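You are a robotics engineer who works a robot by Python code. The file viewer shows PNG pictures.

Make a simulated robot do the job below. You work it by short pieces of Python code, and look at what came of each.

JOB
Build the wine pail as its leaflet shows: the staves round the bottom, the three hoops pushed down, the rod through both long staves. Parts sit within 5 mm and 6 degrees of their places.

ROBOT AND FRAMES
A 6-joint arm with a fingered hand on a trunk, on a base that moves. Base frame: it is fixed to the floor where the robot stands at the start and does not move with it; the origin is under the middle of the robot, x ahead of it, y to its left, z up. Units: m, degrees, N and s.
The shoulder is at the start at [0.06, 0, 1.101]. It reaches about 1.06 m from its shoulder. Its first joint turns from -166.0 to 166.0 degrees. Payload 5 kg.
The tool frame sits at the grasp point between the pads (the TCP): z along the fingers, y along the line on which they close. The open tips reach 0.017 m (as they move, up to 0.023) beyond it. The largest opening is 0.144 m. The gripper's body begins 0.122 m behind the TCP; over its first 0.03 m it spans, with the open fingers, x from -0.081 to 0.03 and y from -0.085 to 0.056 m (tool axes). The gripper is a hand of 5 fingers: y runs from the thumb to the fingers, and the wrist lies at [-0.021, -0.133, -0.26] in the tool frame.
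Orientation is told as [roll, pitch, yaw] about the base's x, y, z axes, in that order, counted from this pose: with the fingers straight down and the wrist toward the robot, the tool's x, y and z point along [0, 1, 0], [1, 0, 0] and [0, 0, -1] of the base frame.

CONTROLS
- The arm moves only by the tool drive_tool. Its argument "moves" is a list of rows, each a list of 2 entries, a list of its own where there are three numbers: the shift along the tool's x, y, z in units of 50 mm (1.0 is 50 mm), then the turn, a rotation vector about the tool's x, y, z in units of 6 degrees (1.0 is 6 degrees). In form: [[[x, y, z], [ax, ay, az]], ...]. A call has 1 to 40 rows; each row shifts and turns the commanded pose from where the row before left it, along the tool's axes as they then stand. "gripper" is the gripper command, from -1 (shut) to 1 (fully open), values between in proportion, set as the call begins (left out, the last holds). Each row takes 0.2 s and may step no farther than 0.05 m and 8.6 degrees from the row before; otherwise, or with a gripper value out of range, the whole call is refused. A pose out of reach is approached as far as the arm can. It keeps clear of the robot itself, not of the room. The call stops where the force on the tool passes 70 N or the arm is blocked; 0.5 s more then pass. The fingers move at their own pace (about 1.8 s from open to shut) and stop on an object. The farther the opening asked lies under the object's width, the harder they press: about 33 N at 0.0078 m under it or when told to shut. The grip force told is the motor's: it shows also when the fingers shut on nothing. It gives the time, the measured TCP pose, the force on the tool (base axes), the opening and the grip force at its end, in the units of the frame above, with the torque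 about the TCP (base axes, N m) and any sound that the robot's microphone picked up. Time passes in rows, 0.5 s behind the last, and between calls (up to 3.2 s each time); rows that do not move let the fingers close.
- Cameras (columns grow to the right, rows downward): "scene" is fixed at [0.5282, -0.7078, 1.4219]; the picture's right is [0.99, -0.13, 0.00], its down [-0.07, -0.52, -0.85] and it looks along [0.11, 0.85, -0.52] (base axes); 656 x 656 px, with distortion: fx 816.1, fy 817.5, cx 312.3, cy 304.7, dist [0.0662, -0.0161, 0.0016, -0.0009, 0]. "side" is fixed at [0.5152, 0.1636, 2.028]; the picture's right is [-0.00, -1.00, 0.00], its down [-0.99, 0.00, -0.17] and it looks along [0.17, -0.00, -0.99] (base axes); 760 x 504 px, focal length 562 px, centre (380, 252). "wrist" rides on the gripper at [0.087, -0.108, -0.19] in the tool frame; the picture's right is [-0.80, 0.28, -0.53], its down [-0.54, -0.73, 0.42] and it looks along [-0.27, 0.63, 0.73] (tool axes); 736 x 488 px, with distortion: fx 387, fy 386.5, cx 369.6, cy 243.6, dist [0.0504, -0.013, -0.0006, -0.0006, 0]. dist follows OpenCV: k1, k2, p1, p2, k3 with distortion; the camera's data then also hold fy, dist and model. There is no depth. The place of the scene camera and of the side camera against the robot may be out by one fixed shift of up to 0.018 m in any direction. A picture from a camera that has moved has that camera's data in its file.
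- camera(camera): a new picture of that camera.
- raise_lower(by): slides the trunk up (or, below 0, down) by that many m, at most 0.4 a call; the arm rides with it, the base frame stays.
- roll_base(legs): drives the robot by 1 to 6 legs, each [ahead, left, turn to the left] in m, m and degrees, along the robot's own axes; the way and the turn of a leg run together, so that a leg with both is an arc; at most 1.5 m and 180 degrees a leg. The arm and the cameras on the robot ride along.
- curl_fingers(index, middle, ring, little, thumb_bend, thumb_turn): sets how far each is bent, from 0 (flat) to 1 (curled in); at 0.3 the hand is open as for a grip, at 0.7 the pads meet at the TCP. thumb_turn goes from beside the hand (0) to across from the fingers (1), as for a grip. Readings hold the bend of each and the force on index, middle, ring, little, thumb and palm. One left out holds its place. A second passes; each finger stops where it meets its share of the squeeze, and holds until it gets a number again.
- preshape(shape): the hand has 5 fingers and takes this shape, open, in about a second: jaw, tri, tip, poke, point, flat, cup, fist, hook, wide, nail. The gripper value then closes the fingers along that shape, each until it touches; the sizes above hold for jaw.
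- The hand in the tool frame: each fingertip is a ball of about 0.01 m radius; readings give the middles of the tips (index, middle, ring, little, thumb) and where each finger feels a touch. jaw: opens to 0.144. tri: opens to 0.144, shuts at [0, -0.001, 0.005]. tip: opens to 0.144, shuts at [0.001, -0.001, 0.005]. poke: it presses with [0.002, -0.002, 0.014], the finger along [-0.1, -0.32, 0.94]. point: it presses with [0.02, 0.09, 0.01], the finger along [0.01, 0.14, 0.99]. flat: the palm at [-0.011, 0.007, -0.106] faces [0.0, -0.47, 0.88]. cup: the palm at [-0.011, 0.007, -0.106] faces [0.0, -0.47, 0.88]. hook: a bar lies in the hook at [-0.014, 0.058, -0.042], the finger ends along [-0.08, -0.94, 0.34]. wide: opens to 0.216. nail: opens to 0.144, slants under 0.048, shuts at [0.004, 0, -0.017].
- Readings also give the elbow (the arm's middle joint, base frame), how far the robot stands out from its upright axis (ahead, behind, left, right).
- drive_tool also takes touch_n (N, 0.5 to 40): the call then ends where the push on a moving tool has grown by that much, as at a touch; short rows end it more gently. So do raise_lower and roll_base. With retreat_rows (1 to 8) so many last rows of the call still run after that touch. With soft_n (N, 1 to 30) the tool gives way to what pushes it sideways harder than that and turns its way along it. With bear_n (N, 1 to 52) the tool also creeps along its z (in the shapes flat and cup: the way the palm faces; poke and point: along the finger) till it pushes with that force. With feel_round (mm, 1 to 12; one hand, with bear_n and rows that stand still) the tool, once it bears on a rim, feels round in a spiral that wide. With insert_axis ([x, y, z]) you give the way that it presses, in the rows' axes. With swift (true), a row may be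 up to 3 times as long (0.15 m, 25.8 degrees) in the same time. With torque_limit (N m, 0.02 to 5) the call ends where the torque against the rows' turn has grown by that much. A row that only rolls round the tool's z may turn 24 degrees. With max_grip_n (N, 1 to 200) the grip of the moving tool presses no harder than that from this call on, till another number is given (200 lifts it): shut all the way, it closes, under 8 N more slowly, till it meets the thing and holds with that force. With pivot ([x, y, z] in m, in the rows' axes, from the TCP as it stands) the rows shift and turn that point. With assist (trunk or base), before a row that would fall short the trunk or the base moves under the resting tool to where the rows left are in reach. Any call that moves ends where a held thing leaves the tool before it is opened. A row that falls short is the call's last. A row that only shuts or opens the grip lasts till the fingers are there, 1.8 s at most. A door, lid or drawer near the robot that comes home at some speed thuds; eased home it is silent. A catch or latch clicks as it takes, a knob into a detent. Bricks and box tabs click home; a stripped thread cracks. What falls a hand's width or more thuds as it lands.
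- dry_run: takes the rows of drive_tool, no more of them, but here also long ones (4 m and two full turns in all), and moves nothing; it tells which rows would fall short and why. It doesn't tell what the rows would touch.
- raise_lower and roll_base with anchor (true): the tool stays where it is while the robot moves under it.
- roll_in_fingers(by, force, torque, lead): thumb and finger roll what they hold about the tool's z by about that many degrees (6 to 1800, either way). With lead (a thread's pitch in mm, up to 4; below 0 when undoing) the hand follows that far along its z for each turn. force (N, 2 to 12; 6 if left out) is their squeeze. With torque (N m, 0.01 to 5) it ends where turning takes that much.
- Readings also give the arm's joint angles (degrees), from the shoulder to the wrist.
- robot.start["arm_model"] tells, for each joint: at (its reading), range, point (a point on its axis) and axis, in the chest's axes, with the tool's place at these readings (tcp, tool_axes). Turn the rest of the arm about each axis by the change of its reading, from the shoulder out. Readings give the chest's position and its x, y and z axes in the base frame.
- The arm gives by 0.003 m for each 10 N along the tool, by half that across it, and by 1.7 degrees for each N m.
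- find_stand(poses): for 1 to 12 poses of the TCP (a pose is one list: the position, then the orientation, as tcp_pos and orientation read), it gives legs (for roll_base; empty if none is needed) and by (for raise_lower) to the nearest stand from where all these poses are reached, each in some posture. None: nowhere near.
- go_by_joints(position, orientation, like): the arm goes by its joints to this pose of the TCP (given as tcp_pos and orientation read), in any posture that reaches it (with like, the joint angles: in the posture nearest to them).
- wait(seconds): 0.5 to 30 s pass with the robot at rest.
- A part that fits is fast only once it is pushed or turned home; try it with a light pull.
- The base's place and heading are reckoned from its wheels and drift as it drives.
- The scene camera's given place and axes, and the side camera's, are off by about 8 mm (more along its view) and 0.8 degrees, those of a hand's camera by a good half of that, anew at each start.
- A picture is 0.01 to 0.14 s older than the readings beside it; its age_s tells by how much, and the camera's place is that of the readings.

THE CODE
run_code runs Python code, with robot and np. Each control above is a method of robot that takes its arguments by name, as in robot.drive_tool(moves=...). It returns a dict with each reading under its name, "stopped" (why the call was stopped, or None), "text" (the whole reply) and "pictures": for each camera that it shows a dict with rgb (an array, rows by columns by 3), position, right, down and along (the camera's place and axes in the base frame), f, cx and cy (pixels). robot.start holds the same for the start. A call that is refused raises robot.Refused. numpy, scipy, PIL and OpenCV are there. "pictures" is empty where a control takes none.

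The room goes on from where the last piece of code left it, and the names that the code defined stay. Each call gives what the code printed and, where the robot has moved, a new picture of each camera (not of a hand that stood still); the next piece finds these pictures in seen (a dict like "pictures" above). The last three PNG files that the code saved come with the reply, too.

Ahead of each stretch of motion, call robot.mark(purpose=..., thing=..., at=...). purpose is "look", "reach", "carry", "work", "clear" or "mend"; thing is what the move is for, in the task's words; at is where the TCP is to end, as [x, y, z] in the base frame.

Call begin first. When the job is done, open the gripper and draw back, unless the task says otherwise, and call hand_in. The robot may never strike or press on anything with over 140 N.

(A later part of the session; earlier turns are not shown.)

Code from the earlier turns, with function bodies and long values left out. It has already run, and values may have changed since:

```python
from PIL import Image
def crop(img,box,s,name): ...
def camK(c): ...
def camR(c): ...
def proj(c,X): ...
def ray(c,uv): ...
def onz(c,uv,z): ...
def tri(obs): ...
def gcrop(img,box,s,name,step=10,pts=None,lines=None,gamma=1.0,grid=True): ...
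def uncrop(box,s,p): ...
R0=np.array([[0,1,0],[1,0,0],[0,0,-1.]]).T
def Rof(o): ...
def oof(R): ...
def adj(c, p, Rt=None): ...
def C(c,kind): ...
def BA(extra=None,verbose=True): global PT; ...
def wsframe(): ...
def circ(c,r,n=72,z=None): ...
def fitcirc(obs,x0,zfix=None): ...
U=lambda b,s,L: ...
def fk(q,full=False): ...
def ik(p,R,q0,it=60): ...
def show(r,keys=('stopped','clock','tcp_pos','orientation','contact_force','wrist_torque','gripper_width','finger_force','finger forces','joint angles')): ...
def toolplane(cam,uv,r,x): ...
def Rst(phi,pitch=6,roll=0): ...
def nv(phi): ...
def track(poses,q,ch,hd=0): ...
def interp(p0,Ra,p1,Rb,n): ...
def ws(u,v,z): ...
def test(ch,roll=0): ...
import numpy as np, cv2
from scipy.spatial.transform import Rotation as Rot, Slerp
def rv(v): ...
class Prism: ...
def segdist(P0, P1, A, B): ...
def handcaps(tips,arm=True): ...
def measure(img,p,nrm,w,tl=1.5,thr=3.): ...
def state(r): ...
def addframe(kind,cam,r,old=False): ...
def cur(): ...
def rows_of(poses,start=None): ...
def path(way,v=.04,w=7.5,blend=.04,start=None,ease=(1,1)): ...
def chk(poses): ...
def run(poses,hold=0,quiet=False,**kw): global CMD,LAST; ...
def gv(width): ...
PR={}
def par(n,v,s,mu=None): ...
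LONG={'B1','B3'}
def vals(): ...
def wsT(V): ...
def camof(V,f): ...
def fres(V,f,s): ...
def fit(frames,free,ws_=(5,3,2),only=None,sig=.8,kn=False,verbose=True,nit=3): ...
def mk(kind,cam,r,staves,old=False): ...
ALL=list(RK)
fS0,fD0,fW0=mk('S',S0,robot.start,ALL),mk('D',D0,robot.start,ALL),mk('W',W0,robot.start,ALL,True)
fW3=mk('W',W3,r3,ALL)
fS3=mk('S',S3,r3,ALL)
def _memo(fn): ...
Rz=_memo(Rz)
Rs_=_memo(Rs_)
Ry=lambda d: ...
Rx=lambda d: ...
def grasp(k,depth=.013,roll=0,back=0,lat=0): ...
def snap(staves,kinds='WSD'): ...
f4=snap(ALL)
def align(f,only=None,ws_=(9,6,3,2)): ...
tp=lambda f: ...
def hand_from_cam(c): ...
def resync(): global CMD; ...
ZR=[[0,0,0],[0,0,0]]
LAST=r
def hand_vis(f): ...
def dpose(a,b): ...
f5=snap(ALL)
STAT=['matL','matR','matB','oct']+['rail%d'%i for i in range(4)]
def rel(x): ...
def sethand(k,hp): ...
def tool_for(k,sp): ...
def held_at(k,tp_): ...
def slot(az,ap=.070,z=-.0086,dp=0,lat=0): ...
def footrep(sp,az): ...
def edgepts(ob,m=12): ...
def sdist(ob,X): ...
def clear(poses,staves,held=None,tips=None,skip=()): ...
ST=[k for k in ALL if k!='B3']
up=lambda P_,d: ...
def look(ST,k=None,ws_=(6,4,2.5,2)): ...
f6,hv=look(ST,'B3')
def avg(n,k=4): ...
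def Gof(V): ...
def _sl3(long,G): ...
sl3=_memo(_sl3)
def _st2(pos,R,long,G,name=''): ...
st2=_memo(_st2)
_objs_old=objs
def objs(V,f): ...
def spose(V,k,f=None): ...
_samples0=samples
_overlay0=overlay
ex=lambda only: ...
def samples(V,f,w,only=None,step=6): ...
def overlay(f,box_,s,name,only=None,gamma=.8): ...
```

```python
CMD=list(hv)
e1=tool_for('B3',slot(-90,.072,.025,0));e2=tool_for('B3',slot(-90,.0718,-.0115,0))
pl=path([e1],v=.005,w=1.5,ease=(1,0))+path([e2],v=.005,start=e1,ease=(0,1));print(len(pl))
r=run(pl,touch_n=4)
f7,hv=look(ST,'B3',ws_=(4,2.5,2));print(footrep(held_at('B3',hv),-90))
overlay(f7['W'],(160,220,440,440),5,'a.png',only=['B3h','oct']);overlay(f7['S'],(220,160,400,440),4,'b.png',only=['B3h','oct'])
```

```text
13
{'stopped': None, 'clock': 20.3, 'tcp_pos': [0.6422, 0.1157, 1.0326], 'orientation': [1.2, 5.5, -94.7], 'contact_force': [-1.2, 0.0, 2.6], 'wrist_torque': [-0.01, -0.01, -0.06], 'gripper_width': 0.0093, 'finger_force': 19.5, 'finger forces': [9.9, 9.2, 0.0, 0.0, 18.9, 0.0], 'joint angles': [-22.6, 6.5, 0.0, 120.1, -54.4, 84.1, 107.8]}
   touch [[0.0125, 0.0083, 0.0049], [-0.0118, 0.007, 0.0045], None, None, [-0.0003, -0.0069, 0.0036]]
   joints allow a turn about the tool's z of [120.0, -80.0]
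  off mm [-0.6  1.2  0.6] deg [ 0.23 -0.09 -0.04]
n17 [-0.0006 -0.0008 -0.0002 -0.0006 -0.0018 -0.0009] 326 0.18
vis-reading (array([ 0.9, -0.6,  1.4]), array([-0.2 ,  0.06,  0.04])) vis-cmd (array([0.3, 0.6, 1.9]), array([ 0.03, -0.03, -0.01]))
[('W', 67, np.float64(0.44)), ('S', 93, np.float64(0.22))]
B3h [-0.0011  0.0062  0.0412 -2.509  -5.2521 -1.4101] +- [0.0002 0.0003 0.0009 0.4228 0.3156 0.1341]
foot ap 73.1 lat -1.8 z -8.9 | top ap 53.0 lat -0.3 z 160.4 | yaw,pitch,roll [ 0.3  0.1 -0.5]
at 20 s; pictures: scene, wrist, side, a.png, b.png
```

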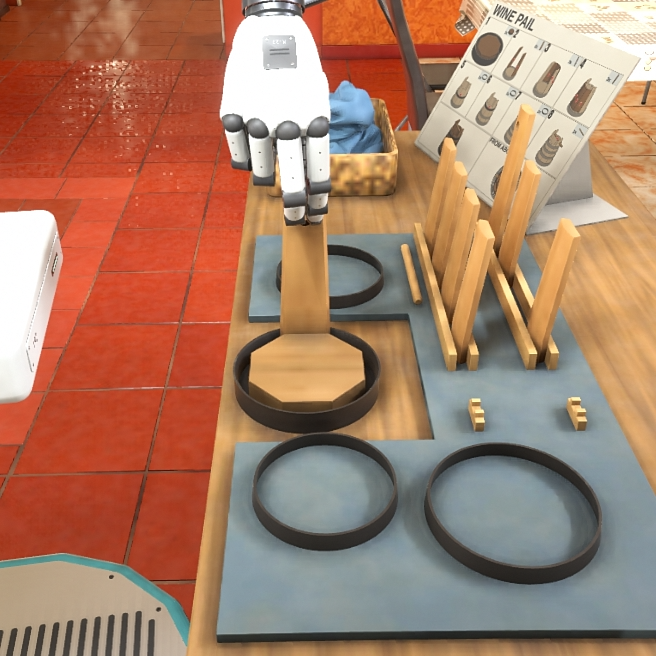

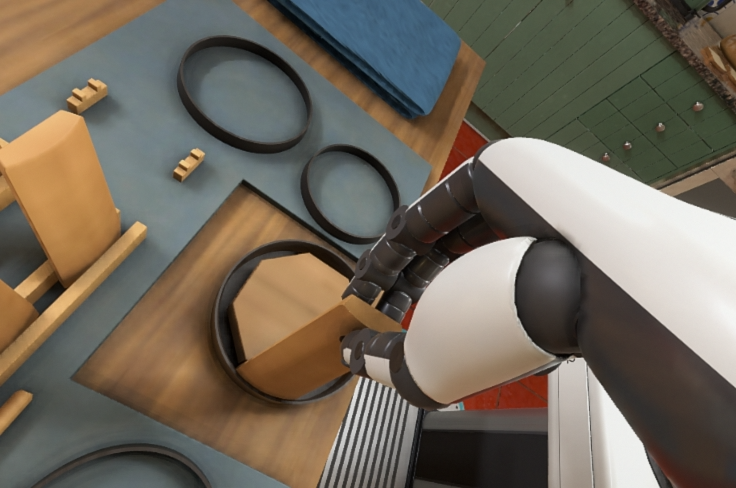

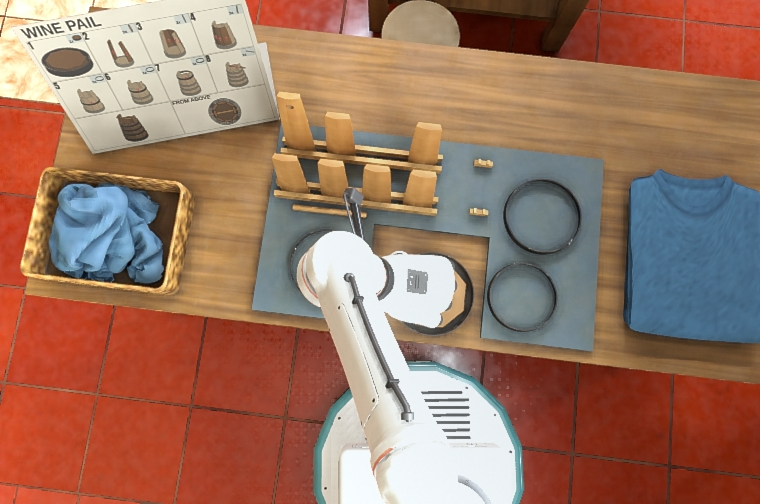

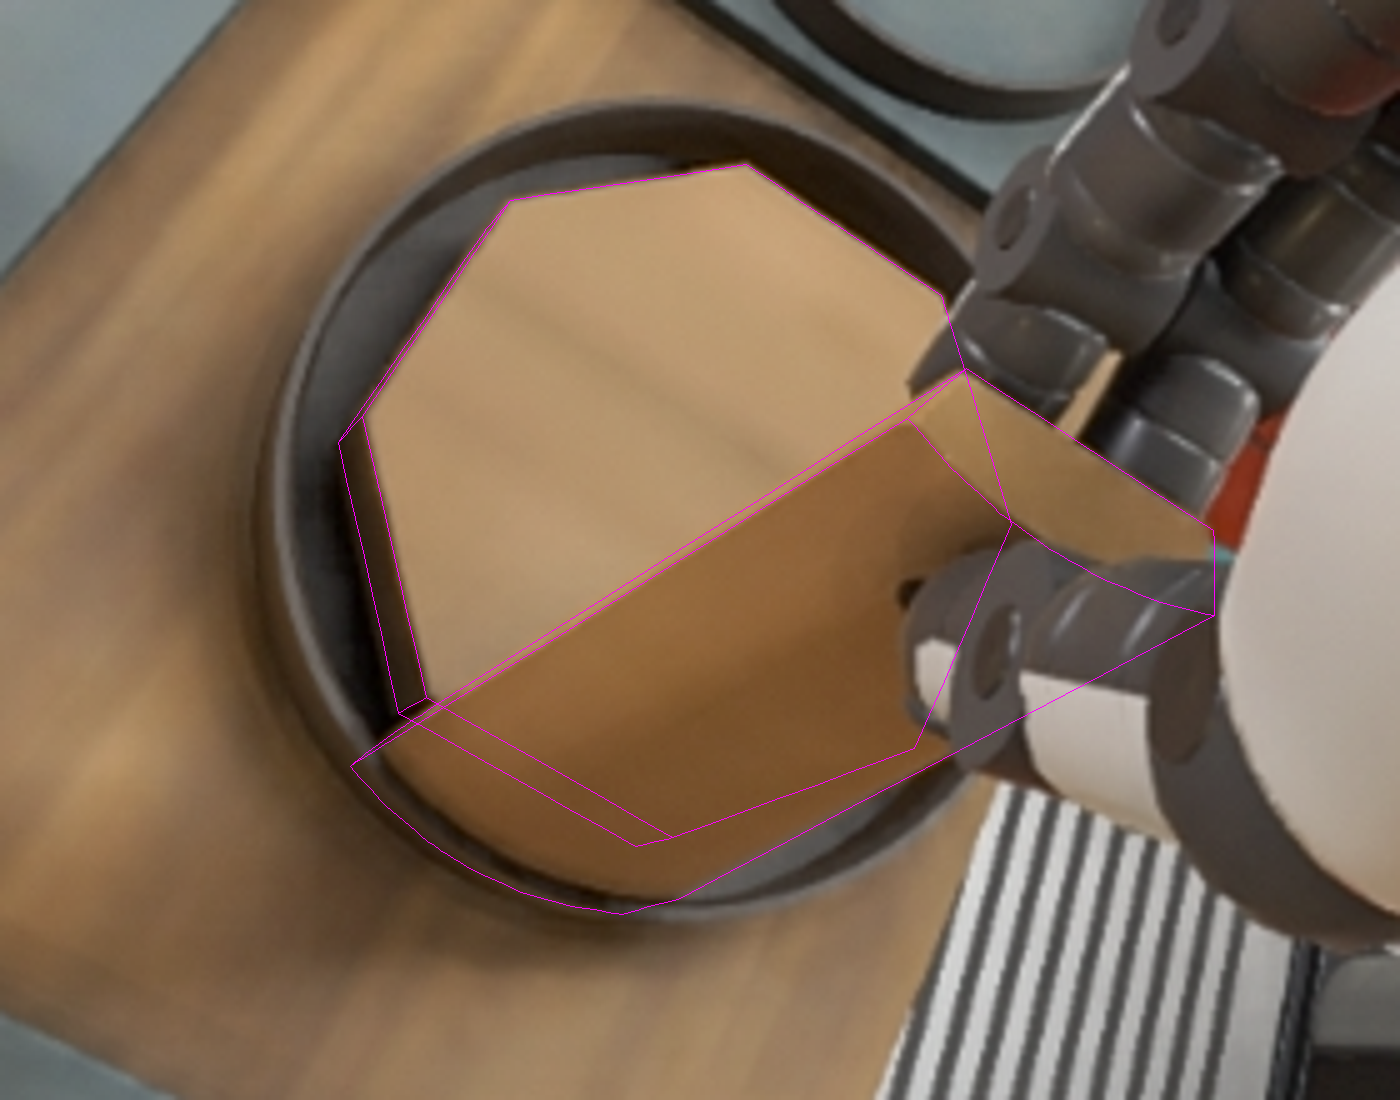

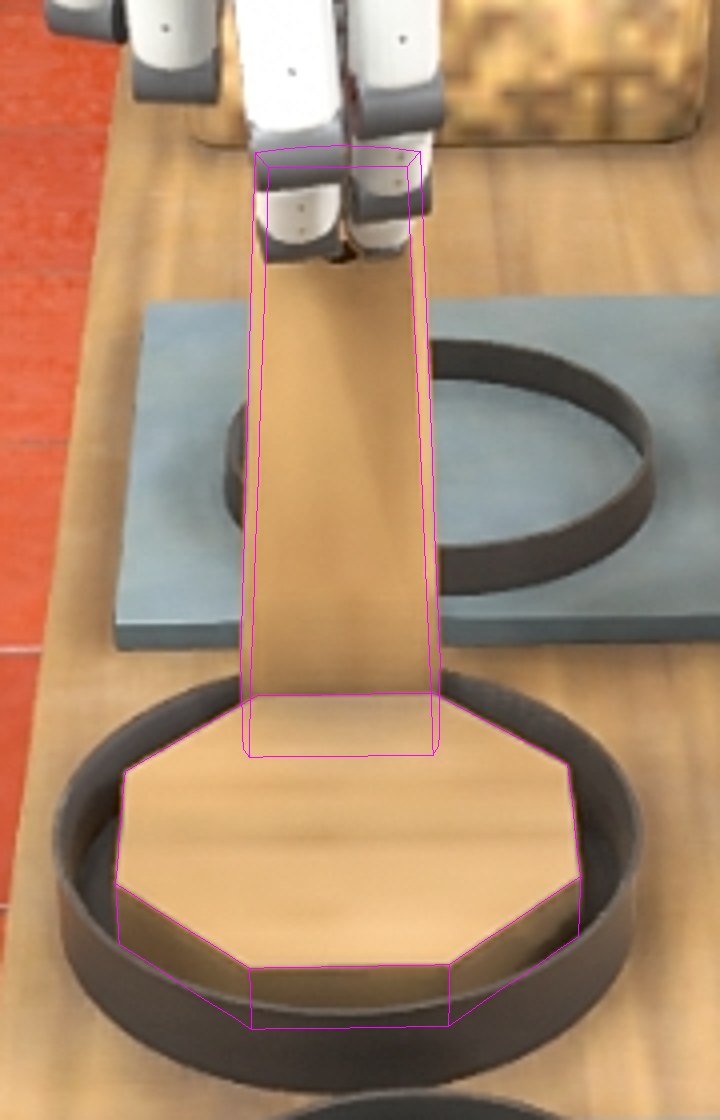

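```python
CMD=list(hv);CMD[0]=CMD[0]-[0,0,.0008]
e=tool_for('B3',slot(-90,.0728,-.0092,0.1,lat=-.0002))
run([e],hold=0,quiet=True)
PLACED={}
def placed(k,az):
    o,R=wsT(vals());p,Rr=slot(az,.0725,-.0086,.5)
    par(k,np.r_[R.T@(p-o),Rot.from_matrix(R.T@Rr).as_euler('ZYX',degrees=True)],np.array([.005,.005,.001,3,3,2]));PLACED[k]=az
RACK0={k:PR[k][0].copy() for k in ALL}
robot.mark(purpose='clear',thing='long stave',at=list(map(float,CMD[0]+[0,0,.05])))
r=robot.drive_tool(moves=[ZR],gripper=gv(.042));LAST=r;show(r)
run(path([(CMD[0]+CMD[1]@[0,0,-.055],CMD[1])],v=.03))
placed('B3',-90);ST=list(ALL)
def look2(ST,ks,ws_=(9,6,4,2.5,2)):
    fs=snap(ST);align(fs['W'],only=STAT+[k for k in ST if k not in PLACED],ws_=(5,3,2));hv=hand_vis(fs['W'])
    print('vis-reading',dpose(hv,cur()),'vis-cmd',dpose(hv,CMD))
    for f in fs.values(): f['st']['p'],f['st']['R']=hv
    for k in ks: PR[k][1]=PR[k][0].copy()
    fit(list(fs.values()),ks,only=ks,ws_=ws_,verbose=False)
    for k in ks: print(k,footrep(spose(vals(),k),PLACED[k]))
    return fs,hv
f8,hv=look2(ST,['B3'])
overlay(f8['W'],(160,220,440,488),4,'a.png',only=['B3','oct'])
```

```text
{'stopped': None, 'clock': 22.5, 'tcp_pos': [0.6424, 0.1156, 1.0344], 'orientation': [1.6, 5.3, -94.6], 'contact_force': [0.6, -0.2, 1.0], 'wrist_torque': [0.03, -0.01, -0.02], 'gripper_width': 0.0391, 'finger_force': 0.0, 'finger forces': [0.0, 0.0, 0.0, 0.1, 0.0, 0.0], 'joint angles': [-22.8, 6.2, 0.0, 120.5, -54.5, 83.7, 108.6]}
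   mean force [-0.3, 0.01, 0.36]
   joints allow a turn about the tool's z of [120.0, -80.0]
{'stopped': None, 'clock': 24.0, 'tcp_pos': [0.6404, 0.1102, 1.0872], 'orientation': [1.8, 5.4, -95.0], 'contact_force': [0.2, -0.3, -0.3], 'wrist_torque': [-0.02, -0.03, 0.04], 'gripper_width': 0.0391, 'finger_force': 0.1, 'finger forces': [0.0, 0.0, 0.0, 0.0, 0.0, 0.0], 'joint angles': [-22.3, 1.5, 0.0, 117.6, -56.7, 92.1, 101.4]}
   joints allow a turn about the tool's z of [120.0, -80.0]
  off mm [-0.4  0.3 -1.2] deg [ 0.1  -0.16 -0.09]
n20 [-0.0026 -0.0006 -0.0011 -0.001  -0.0017 -0.0003] 306 0.15
vis-reading (array([ 0.3,  0.3, -0. ]), array([-0.13,  0.08, -0.07])) vis-cmd (array([-0.1,  0.6, -1.2]), array([-0.03, -0.08, -0.16]))
B3 foot ap 77.5 lat -2.0 z -8.1 | top ap 53.3 lat -1.7 z 160.7 | yaw,pitch,roll [-1.4  1.4 -0.3]
at 24 s; pictures: scene, wrist, side, a.png
```

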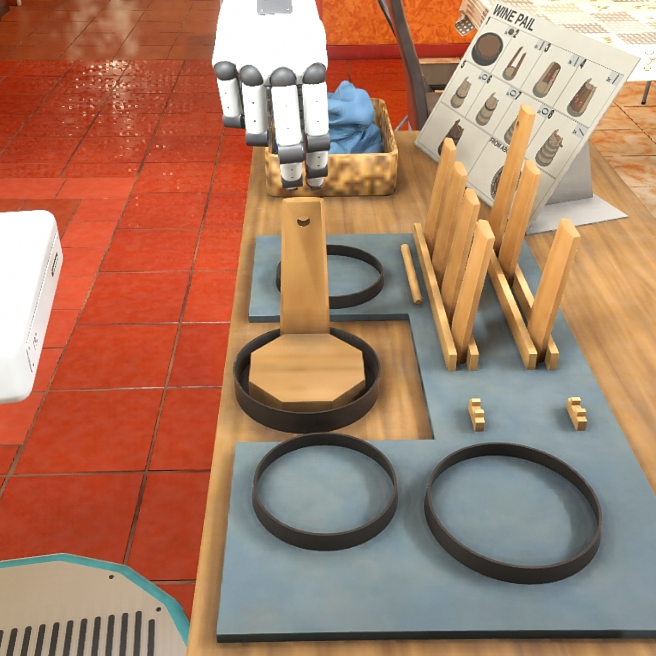

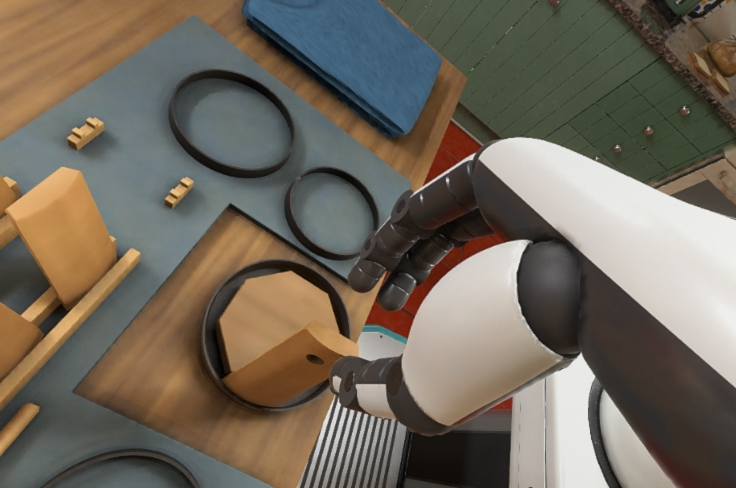

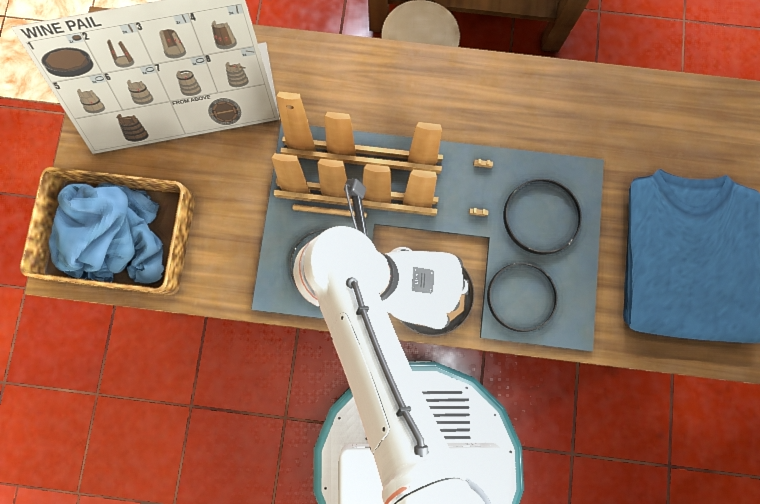

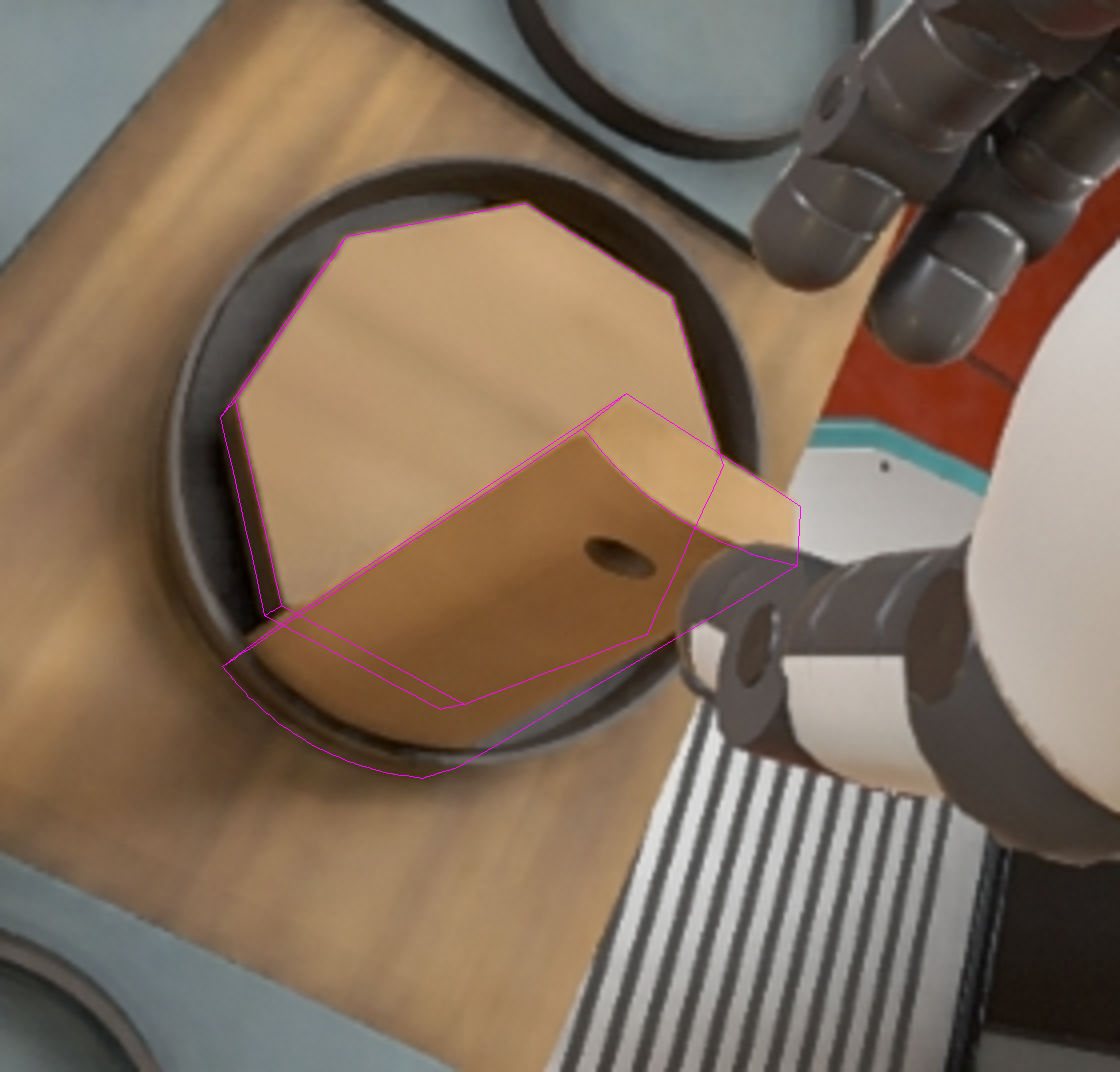

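```python
def spose(V,k,f=None):
    x=V[k]
    if k.endswith('h'): return f['st']['p']+f['st']['R']@x[:3], f['st']['R']@R0.T@Rs_(*x[3:])
    o,R=wsT(V)
    if k in PLACED:
        Rp=Rz(float(V['ws'][2]+PLACED[k]));Rr=Rp@Rs_(*x[3:]);Hs,kk=V['G'][0],V['G'][2]
        return o+Rp@np.array([-x[0],x[1],x[2]])-Rr@np.array([-kk*Hs,0,-Hs]),Rr
    return o+R@x[:3],R@Rs_(*x[3:])
def placed(k,az): par(k,[.0725,0,-.0086,0,0,0],np.array([.0003,.003,.0004,2,2,1]));PLACED[k]=az
placed('B3',-90);fit(list(f8.values()),['B3'],only=['B3'],ws_=(5,3,2));print(footrep(spose(vals(),'B3'),-90))
V=vals();cS=camof(V,fS0);cD=camof(V,fD0)
br=onz(cD,[(279,120)],.823)[0];bl=onz(cD,[(93,153)],.823)[0];print('leaflet bottom',br,bl)
d=ray(cS,[(640,58)])[0];nrm=np.cross(ray(cD,[(279,120)])[0],ray(cD,[(245,0)])[0]);tr=cS['position']+d*((cD['position']-cS['position'])@nrm)/(d@nrm);print('top right',tr)
for ro in (0,10):
    g=grasp('B1',roll=ro);pre=grasp('B1',roll=ro,back=.04)
    pl=path([(np.array([.80,.22,1.12]),Rz(-35.)@g[1]),(pre[0]+[-.02,-.01,.015],g[1]),pre,g]);chk(pl);clear([tuple(CMD)]+pl,ST)
    print(g[0],[ (g[0]+g[1]@B).round(3) for A,B,r_,nm in handcaps(LAST['fingertips']) if nm in('f0','cam')])
```

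```text
[('W', 56, np.float64(0.34)), ('S', 127, np.float64(0.2))]
B3 [ 0.0725 -0.0018 -0.0087  0.0039  0.1466 -0.0911] +- [0.0003 0.0003 0.0002 0.4669 0.0939 0.1097]
foot ap 72.5 lat -1.8 z -8.7 | top ap 52.2 lat -1.5 z 160.5 | yaw,pitch,roll [ 0.   0.1 -0.1]
leaflet bottom [1.0313 0.3906 0.823 ] [0.9587 0.8021 0.823 ]
top right [1.18   0.4164 1.0835]
rows 16 q min [-24.   2.  48. -57.  62.  15.] max [-21.  50. 117. -33.  91.  99.] err 0.0 smin 0.058 dq 11.0
clear: [(('hand', 'B1'), 11.0, 14, 'f1')]
[0.982  0.3326 1.0415] [array([1.044, 0.338, 1.079]), array([1.031, 0.34 , 1.048]), array([1.014, 0.343, 1.031]), array([0.897, 0.438, 1.269])]
rows 16 q min [-23.   2.  58. -57.  50.  17.] max [-18.  46. 117. -20.  91. 100.] err 0.0 smin 0.072 dq 11.0
clear: [(('hand', 'B1'), 11.1, 14, 'f1')]
[0.9819 0.3317 1.0414] [array([1.043, 0.329, 1.081]), array([1.031, 0.337, 1.05 ]), array([1.014, 0.342, 1.034]), array([0.894, 0.399, 1.282])]
at 24 s; pictures: none, as the robot has not moved
```

```python
CMD=list(hv)
g=grasp('B1',depth=.011);pre=grasp('B1',back=.04)
robot.mark(purpose='reach',thing='long stave',at=list(map(float,g[0])))
pl=path([(np.array([.80,.22,1.12]),Rz(-35.)@g[1]),(pre[0]+[-.02,-.01,.015],g[1]),pre],ease=(1,0))+path([g],start=pre,v=.02,ease=(0,1))
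run(pl)
def grip(k,ST,n=20):
    global LAST,CMD
    f=snap(ST,'W')['W'];align(f,only=STAT+[s for s in ST if s!=k],ws_=(7,5,3,2));hv=hand_vis(f);print('vis-cmd',dpose(hv,CMD));x=sethand(k,hv);print('in hand',x)
    if abs(x[0])>.004 or abs(x[1]-.006)>.005: print('NOT closing');return
    r=robot.drive_tool(moves=[ZR],gripper=-1,max_grip_n=n);LAST=r;show(r);print(r['fingertips']);CMD=list(hv)
    PR[k+'h'][0][3]-=1.5
grip('B1',ST)
```

```text
{'stopped': None, 'clock': 27.8, 'tcp_pos': [0.9809, 0.3341, 1.0457], 'orientation': [0.4, 7.7, -6.5], 'contact_force': [1.0, 0.4, 0.2], 'wrist_torque': [0.0, 0.03, 0.01], 'gripper_width': 0.0393, 'finger_force': 0.1, 'finger forces': [0.0, 0.1, 0.0, 0.0, 0.1, 0.0], 'joint angles': [-21.8, 49.8, 0.0, 52.1, -33.1, 61.6, 18.9]}
   joints allow a turn about the tool's z of [30.0, -60.0]
  off mm [-1.4  1.5  2.3] deg [ 0.2  -0.11  0.31]
n23 [ 0.0037 -0.0006  0.001  -0.0014  0.0045 -0.0026] 224 0.17
vis-cmd (array([-0.2,  0.3,  3.3]), array([ 0.5 , -0.14,  0.3 ]))
in hand [-0.0007  0.0071  0.045  -0.3158 -6.6105 -0.4688]
{'stopped': None, 'clock': 29.3, 'tcp_pos': [0.981, 0.3341, 1.0452], 'orientation': [0.4, 7.7, -6.5], 'contact_force': [-0.4, 0.4, 1.0], 'wrist_torque': [-0.01, -0.07, -0.04], 'gripper_width': 0.0067, 'finger_force': 20.3, 'finger forces': [9.7, 7.1, 0.0, 0.0, 16.9, 0.1], 'joint angles': [-21.8, 49.8, 0.0, 52.2, -33.1, 61.6, 19.0]}
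   mean force [-0.31, 0.17, -0.14]
   touch [[0.0128, 0.0072, 0.005], [-0.012, 0.0069, 0.0058], None, None, [-0.0001, -0.0082, 0.0047]]
   joints allow a turn about the tool's z of [30.0, -60.0]
[[0.0128, 0.0139, 0.0061], [-0.012, 0.0147, 0.0053], [-0.0351, -0.01, -0.0822], [-0.0511, -0.0115, -0.0906], [0.0002, -0.0159, 0.005]]
at 29 s; pictures: scene, wrist, side
```

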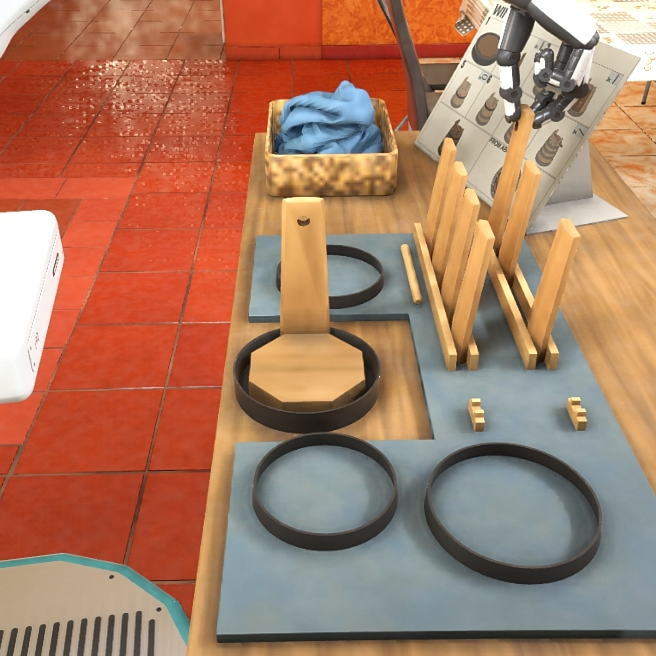

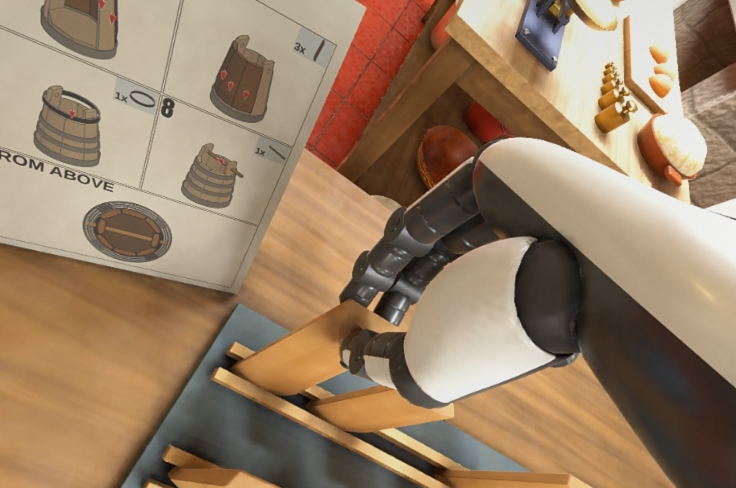

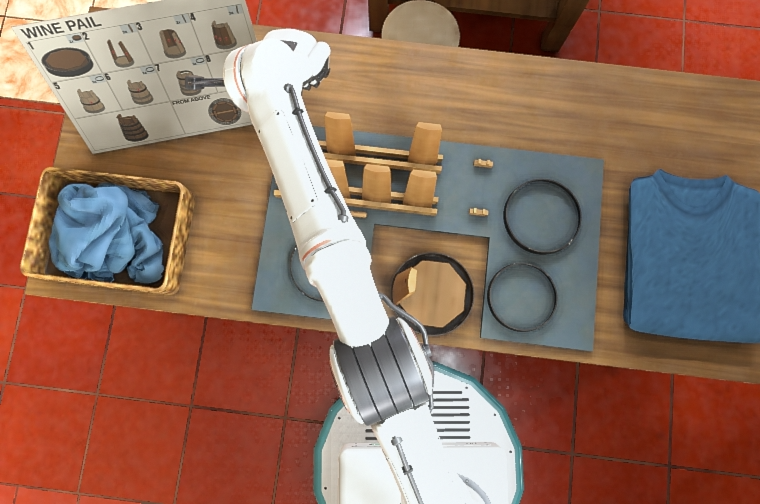

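```python
gcrop(avg('wrist'),(0,0,370,290),4,'a.png',grid=False,gamma=.8)
ST=[k for k in ALL if k!='B1']
def wsv(u,v,z=0): return wsT(vals())[1]@np.array([u,v,z])
def wsp(u,v,z): return wsT(vals())[0]+wsv(u,v,z)
def clear(poses,staves,held=None,tips=None,skip=()):
    V=vals();O=objs(V,dict(staves=staves));caps=handcaps(tips if tips is not None else LAST['fingertips']);best={};Gg=Gof(V);PLN={k:ob.planes() for k,ob in O.items()}
    pl=[]
    for a_,b_ in zip(poses[:-1],poses[1:]): pl+=interp(a_[0],a_[1],b_[0],b_[1],3)
    for i,(p,R) in enumerate(pl):
        H=np.array([p+R@(A+(B-A)*t) for A,B,r_,nm in caps for t in np.linspace(0,1,8)]);Hr=np.repeat([c[2] for c in caps],8);Hn=np.repeat([c[3] for c in caps],8)
        if held: A_,B_=_st2(*held_at(held,(p,R)),held in LONG,Gg);X=np.r_[edgepts(A_,25),edgepts(B_,5)]
        for k,(N,D) in PLN.items():
            if k in skip: continue
            d=(H@N.T-D).max(1)-Hr;j=d.argmin();key=('hand',k)
            if d[j]<best.get(key,(9,))[0]: best[key]=(d[j],i//3,Hn[j])
            if held:
                d=(X@N.T-D).max(1).min();key=(held,k)
                if d<best.get(key,(9,))[0]: best[key]=(d,i//3,'')
    print('clear:',[(k,round(float(v[0])*1000,1),v[1],str(v[2])) for k,v in sorted(best.items(),key=lambda kv:kv[1][0]) if v[0]<.02])
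hov=tool_for('B1',slot(90,.072,.033,0));p0,R_=CMD
way=[(p0+R_@[0,0,-.045],R_),(p0+wsv(-.036,-.005,.06),R_),(p0+wsv(-.034,-.18,.09),R_),(p0+wsv(-.034,-.34,.10),R_),(wsp(.14,-.085,0)*[1,1,0]+[0,0,hov[0][2]+.06],Rz(45.)@R_),(hov[0]+wsv(.01,-.015,.035),hov[1]),hov]
pl=path(way,blend=.03);chk(pl);clear([tuple(CMD)]+pl,ST,'B1')
```

```text
rows 26 q min [ -22.    5.   46.  -34.   54. -143.] max [ 23.  50. 115.  10.  92.  18.] err 0.0 smin 0.055 dq 13.0
clear: [(('B1', 'rail2'), 0.3, 0, ''), (('B1', 'rail3'), 1.7, 0, ''), (('B1', 'matB'), 5.4, 0, ''), (('B1', 'oct'), 14.1, 25, ''), (('B1', 'B2_f'), 17.6, 2, ''), (('B1', 'B2'), 18.9, 2, '')]
at 29 s; pictures: a.png
```

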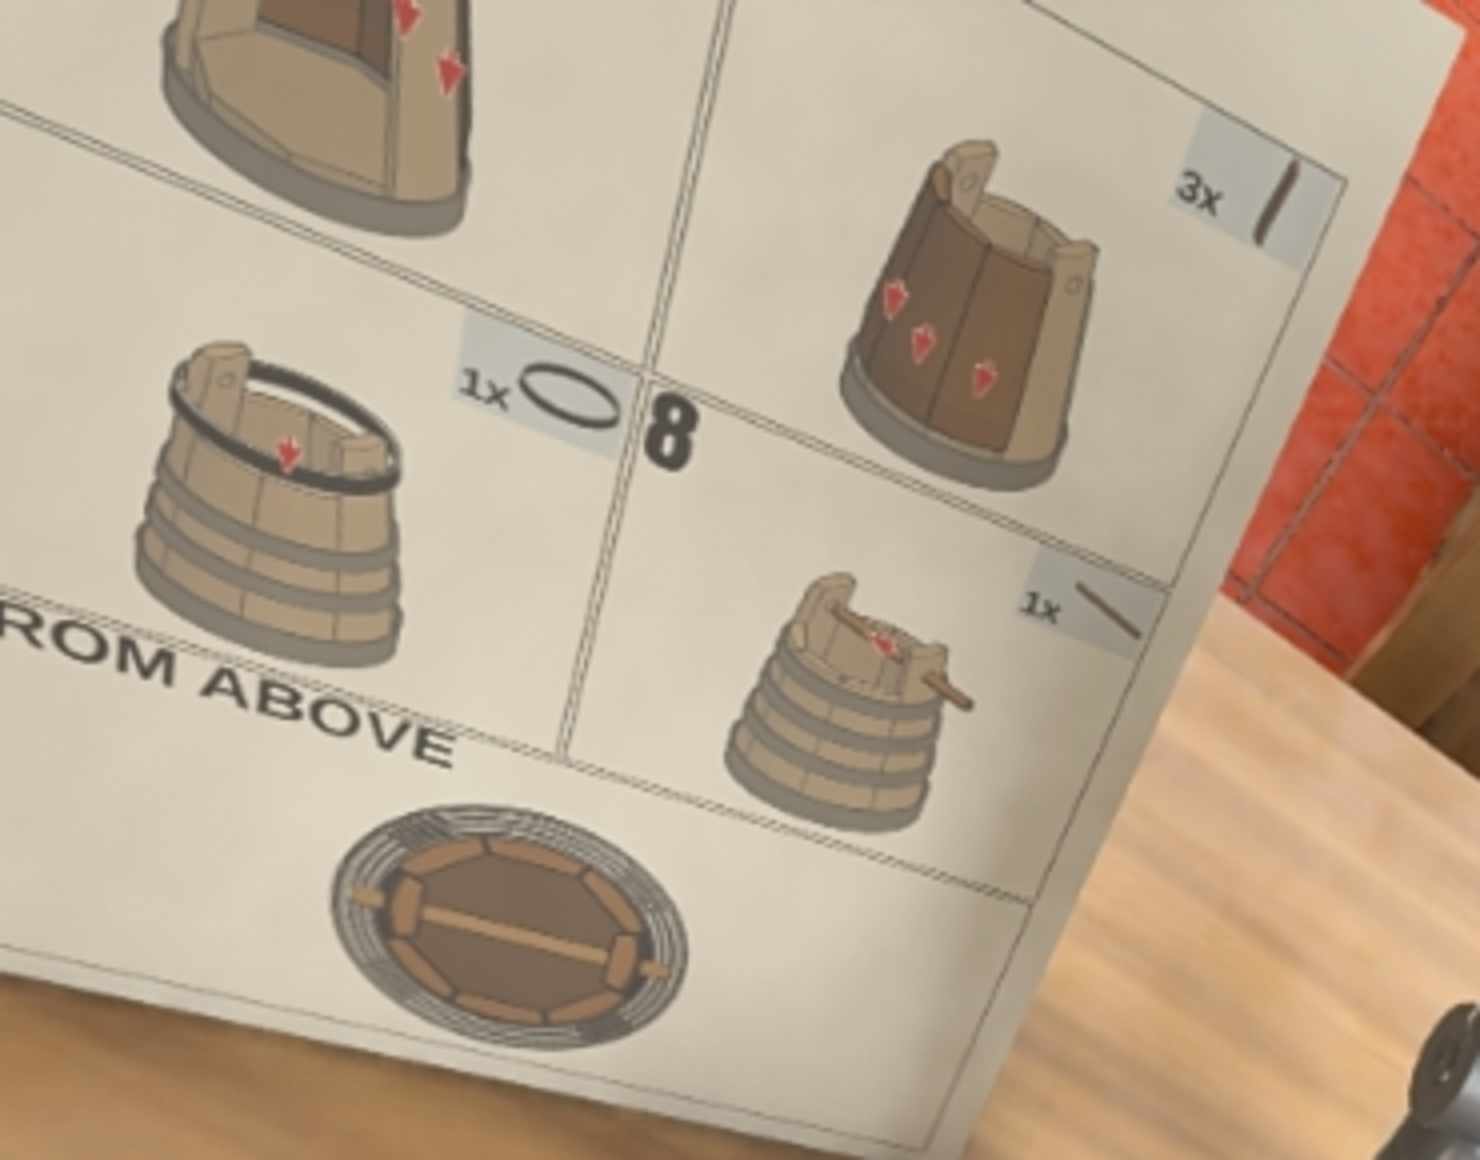

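```python
robot.mark(purpose='carry',thing='long stave',at=list(map(float,tool_for('B1',slot(90))[0])))
w1=[(p0+R_@[0,0,-.05],R_),(p0+wsv(-.034,0,.07),R_),(p0+wsv(-.033,-.04,.078),R_)]
pl=path(w1,v=.022,blend=.025,ease=(1,0))+path(way[2:],start=w1[-1],blend=.04,ease=(0,1));chk(pl);clear([tuple(CMD)]+pl,ST,'B1')
run(pl)
def look(ST,k,az,ws_=(6,4,2.5,2),kinds='WSD'):
    fs=snap(ST+[k+'h'],kinds)
    align(fs['W'],only=STAT+[s for s in ST if s not in PLACED],ws_=(7,5,3,2));hv=hand_vis(fs['W'])
    print('vis-reading',dpose(hv,cur()),'vis-cmd',dpose(hv,CMD))
    for f in fs.values(): f['st']['p'],f['st']['R']=hv
    PR[k+'h'][1]=PR[k+'h'][0].copy()
    fit(list(fs.values()),[k+'h'],only=[k+'h'],ws_=ws_)
    t=np.array(LAST['fingertips']);print('yaw from tips',-np.degrees(np.arctan2(t[0,1]-t[1,1],t[0,0]-t[1,0])).round(1));print(footrep(held_at(k,hv),az))
    return fs,hv
def views(fs,k,wb=(130,200,450,488),sb=(220,150,400,440)):
    on=[k,'oct']+list(PLACED)
    overlay(fs['W'],wb,3.3,'a.png',only=on);overlay(fs['S'],sb,3.3,'b.png',only=on)
    a_,b_=Image.open('a.png'),Image.open('b.png');im=Image.new('RGB',(a_.width+b_.width,max(a_.height,b_.height)));im.paste(a_,(0,0));im.paste(b_,(a_.width,0));im.save('v.png')
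    import os;os.remove('a.png');os.remove('b.png')
fs,hv=look(ST,'B1',90);views(fs,'B1h')
```

```text
rows 29 q min [ -23.    5.   45.  -34.   54. -143.] max [ 23.  51. 115.  10.  92.  18.] err 0.0 smin 0.053 dq 13.0
clear: [(('B1', 'rail2'), 0.0, 0, ''), (('B1', 'rail3'), 1.5, 0, ''), (('B1', 'matB'), 3.1, 0, ''), (('B1', 'oct'), 14.1, 28, '')]
{'stopped': None, 'clock': 36.2, 'tcp_pos': [0.6287, 0.0091, 1.0793], 'orientation': [0.8, 7.0, 83.9], 'contact_force': [0.3, 0.0, -1.1], 'wrist_torque': [0.0, 0.05, 0.0], 'gripper_width': 0.007, 'finger_force': 20.2, 'finger forces': [10.3, 10.0, 0.1, 0.0, 20.1, 0.0], 'joint angles': [20.2, 4.4, 0.0, 115.0, 5.7, 85.6, -141.3]}
   touch [[0.0124, 0.0067, 0.0065], [-0.013, 0.0076, 0.0051], None, None, [-0.0004, -0.0081, 0.0041]]
   joints allow a turn about the tool's z of [70.0, -30.0]
  off mm [ 0.   2.4 -0.5] deg [-0.39  0.16 -0.43]
n24 [-0.0008 -0.0011  0.0007  0.0006 -0.0013 -0.0011] 119 0.1
vis-reading (array([-2.7,  0.8,  0. ]), array([0.12, 0.05, 0.04])) vis-cmd (array([-2.7,  3.2, -0.5]), array([-0.27,  0.21, -0.39]))
[('W', 73, np.float64(0.28)), ('S', 104, np.float64(0.33)), ('D', 13, np.float64(0.56))]
B1h [-0.0021  0.0058  0.0445 -0.2946 -5.8595 -1.016 ] +- [0.0001 0.0002 0.0004 0.4082 0.1234 0.0933]
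yaw from tips 3.4
foot ap 73.6 lat 0.7 z 33.6 | top ap 50.7 lat 1.8 z 202.6 | yaw,pitch,roll [ 1.1  1.  -0.2]
at 36 s; pictures: scene, wrist, side, v.png
```

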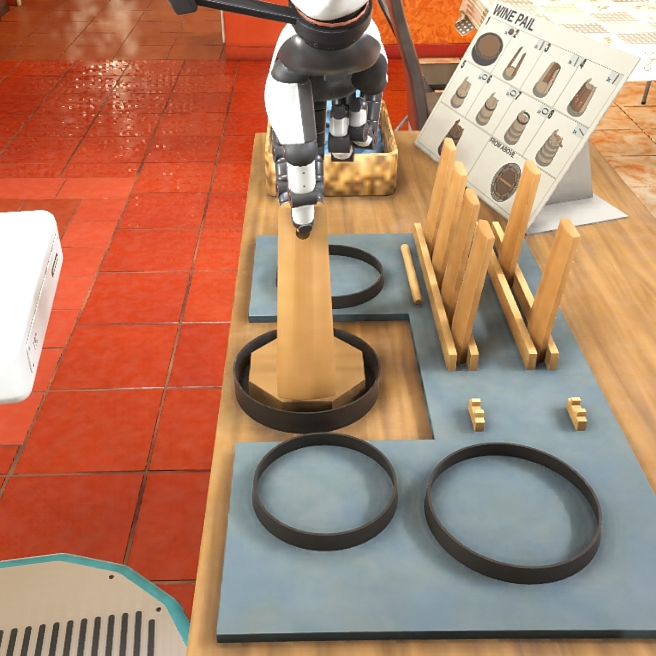

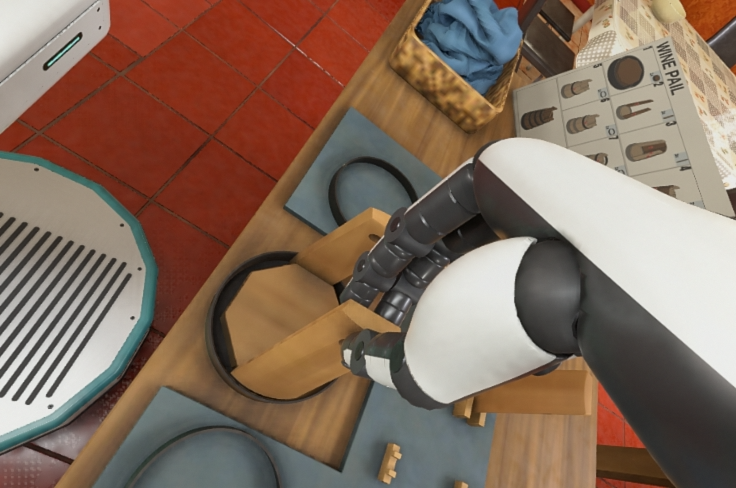

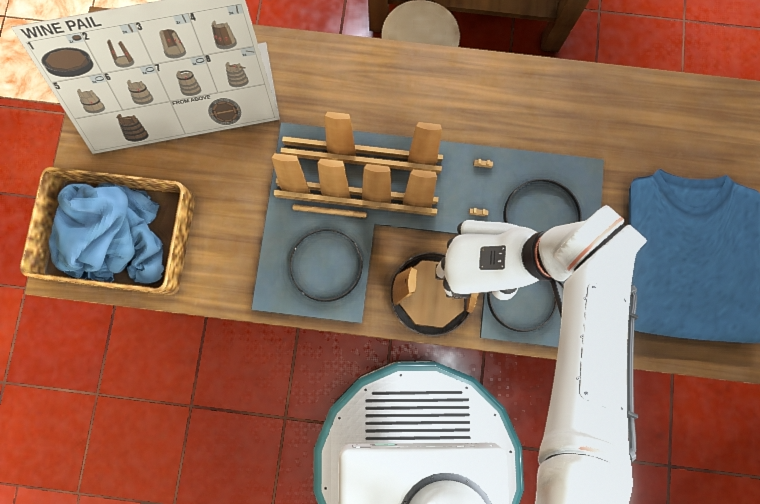

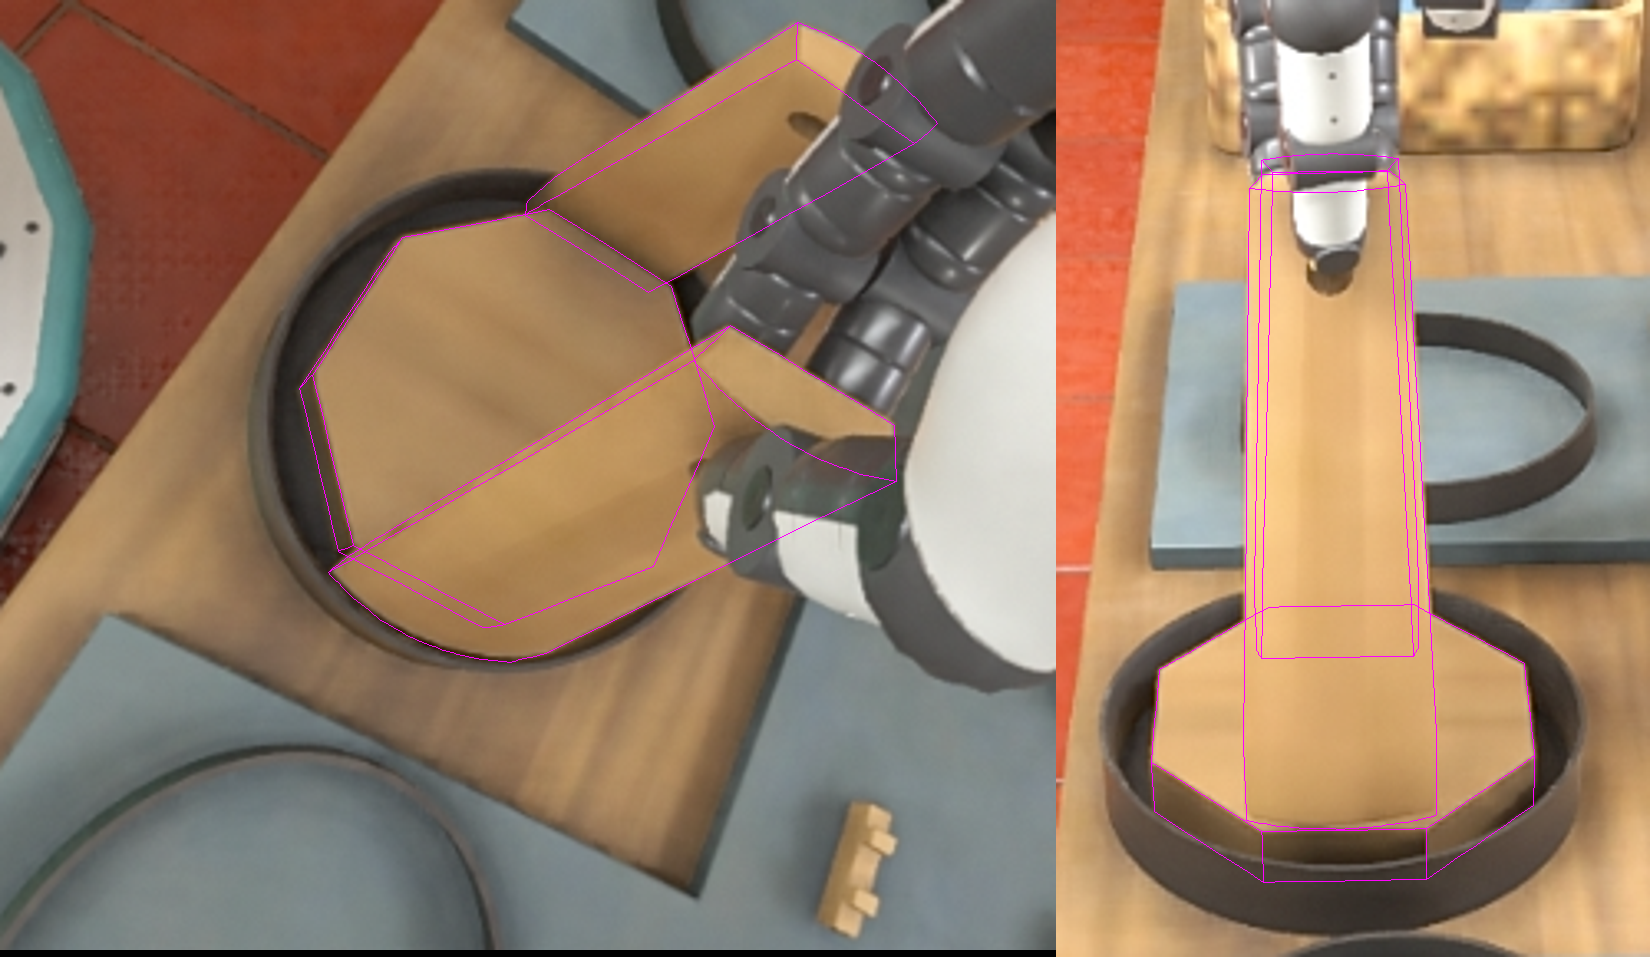

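```python
def insert(k,az,hv,lat=0,zend=-.0115,tn=4):
    global CMD
    CMD=list(hv)
    e1=tool_for(k,slot(az,.0722,.025,0,lat));e2=tool_for(k,slot(az,.0722,zend,0,lat))
    pl=path([e1],v=.005,w=1.5,ease=(1,0))+path([e2],v=.005,start=e1,ease=(0,1))
    return run(pl,touch_n=tn)
def look3(ST,k,az):
    # held stave standing in the groove: fit it as a placed stave
    fs=snap(ST+[k]);align(fs['W'],only=STAT+[s for s in ST if s not in PLACED],ws_=(5,3,2)) if False else None
    for f in fs.values(): f['staves']=ST+[k+'h']
    align(fs['W'],only=STAT+[s for s in ST if s not in PLACED],ws_=(5,3,2));hv=hand_vis(fs['W']);print('vis-cmd',dpose(hv,CMD))
    print('if unslipped:',footrep(held_at(k,hv),az))
    for f in fs.values(): f['st']['p'],f['st']['R']=hv;f['staves']=ST+[k]
    placed(k,az);PR[k][2][2]=.003
    fit(list(fs.values()),[k],only=[k],ws_=(5,3,2),verbose=False);print('fit:',footrep(spose(vals(),k),az))
    return fs,hv
insert('B1',90,hv)
fs,hv=look3(ST,'B1',90);views(fs,'B1')
```

```text
{'stopped': "stopped in row 10: the force on the tool changed by as much as was asked; the commanded pose now lies on the row's line, as far along as the tool got", 'clock': 38.6, 'tcp_pos': [0.6298, 0.0072, 1.0491], 'orientation': [1.0, 5.7, 82.9], 'contact_force': [0.7, 1.2, -1.8], 'wrist_torque': [0.0, -0.07, -0.03], 'gripper_width': 0.0083, 'finger_force': 20.5, 'finger forces': [11.4, 8.5, 0.0, 0.0, 19.9, 0.1], 'joint angles': [21.3, 7.2, 0.0, 116.5, 8.9, 82.0, -142.8]}
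   touch [[0.013, 0.0055, 0.0061], [-0.0114, 0.0074, 0.0051], None, None, [0.0005, -0.0083, 0.0032]]
   joints allow a turn about the tool's z of [70.0, -30.0]
   stopped in row 10 the force on the tool changed by as much as was asked; the commanded pose now lies on the row's line, as far along as the tool got
  off mm [ 2.2 -0.1 14.5] deg [ 0.15 -0.07  0.08]
n27 [-0.0001 -0.0002 -0.0012  0.0023 -0.001   0.    ] 131 0.11
vis-cmd (array([-1.6, -0.3,  1.2]), array([ 0.1 , -0.06,  0.09]))
if unslipped: foot ap 71.5 lat -1.0 z 4.1 | top ap 52.4 lat -0.7 z 173.5 | yaw,pitch,roll [ 0.2 -0.3 -0.1]
fit: foot ap 72.5 lat -2.5 z 4.1 | top ap 52.8 lat -0.6 z 173.5 | yaw,pitch,roll [ 0.7 -0.1 -0.5]
at 39 s; pictures: scene, wrist, side, v.png
```

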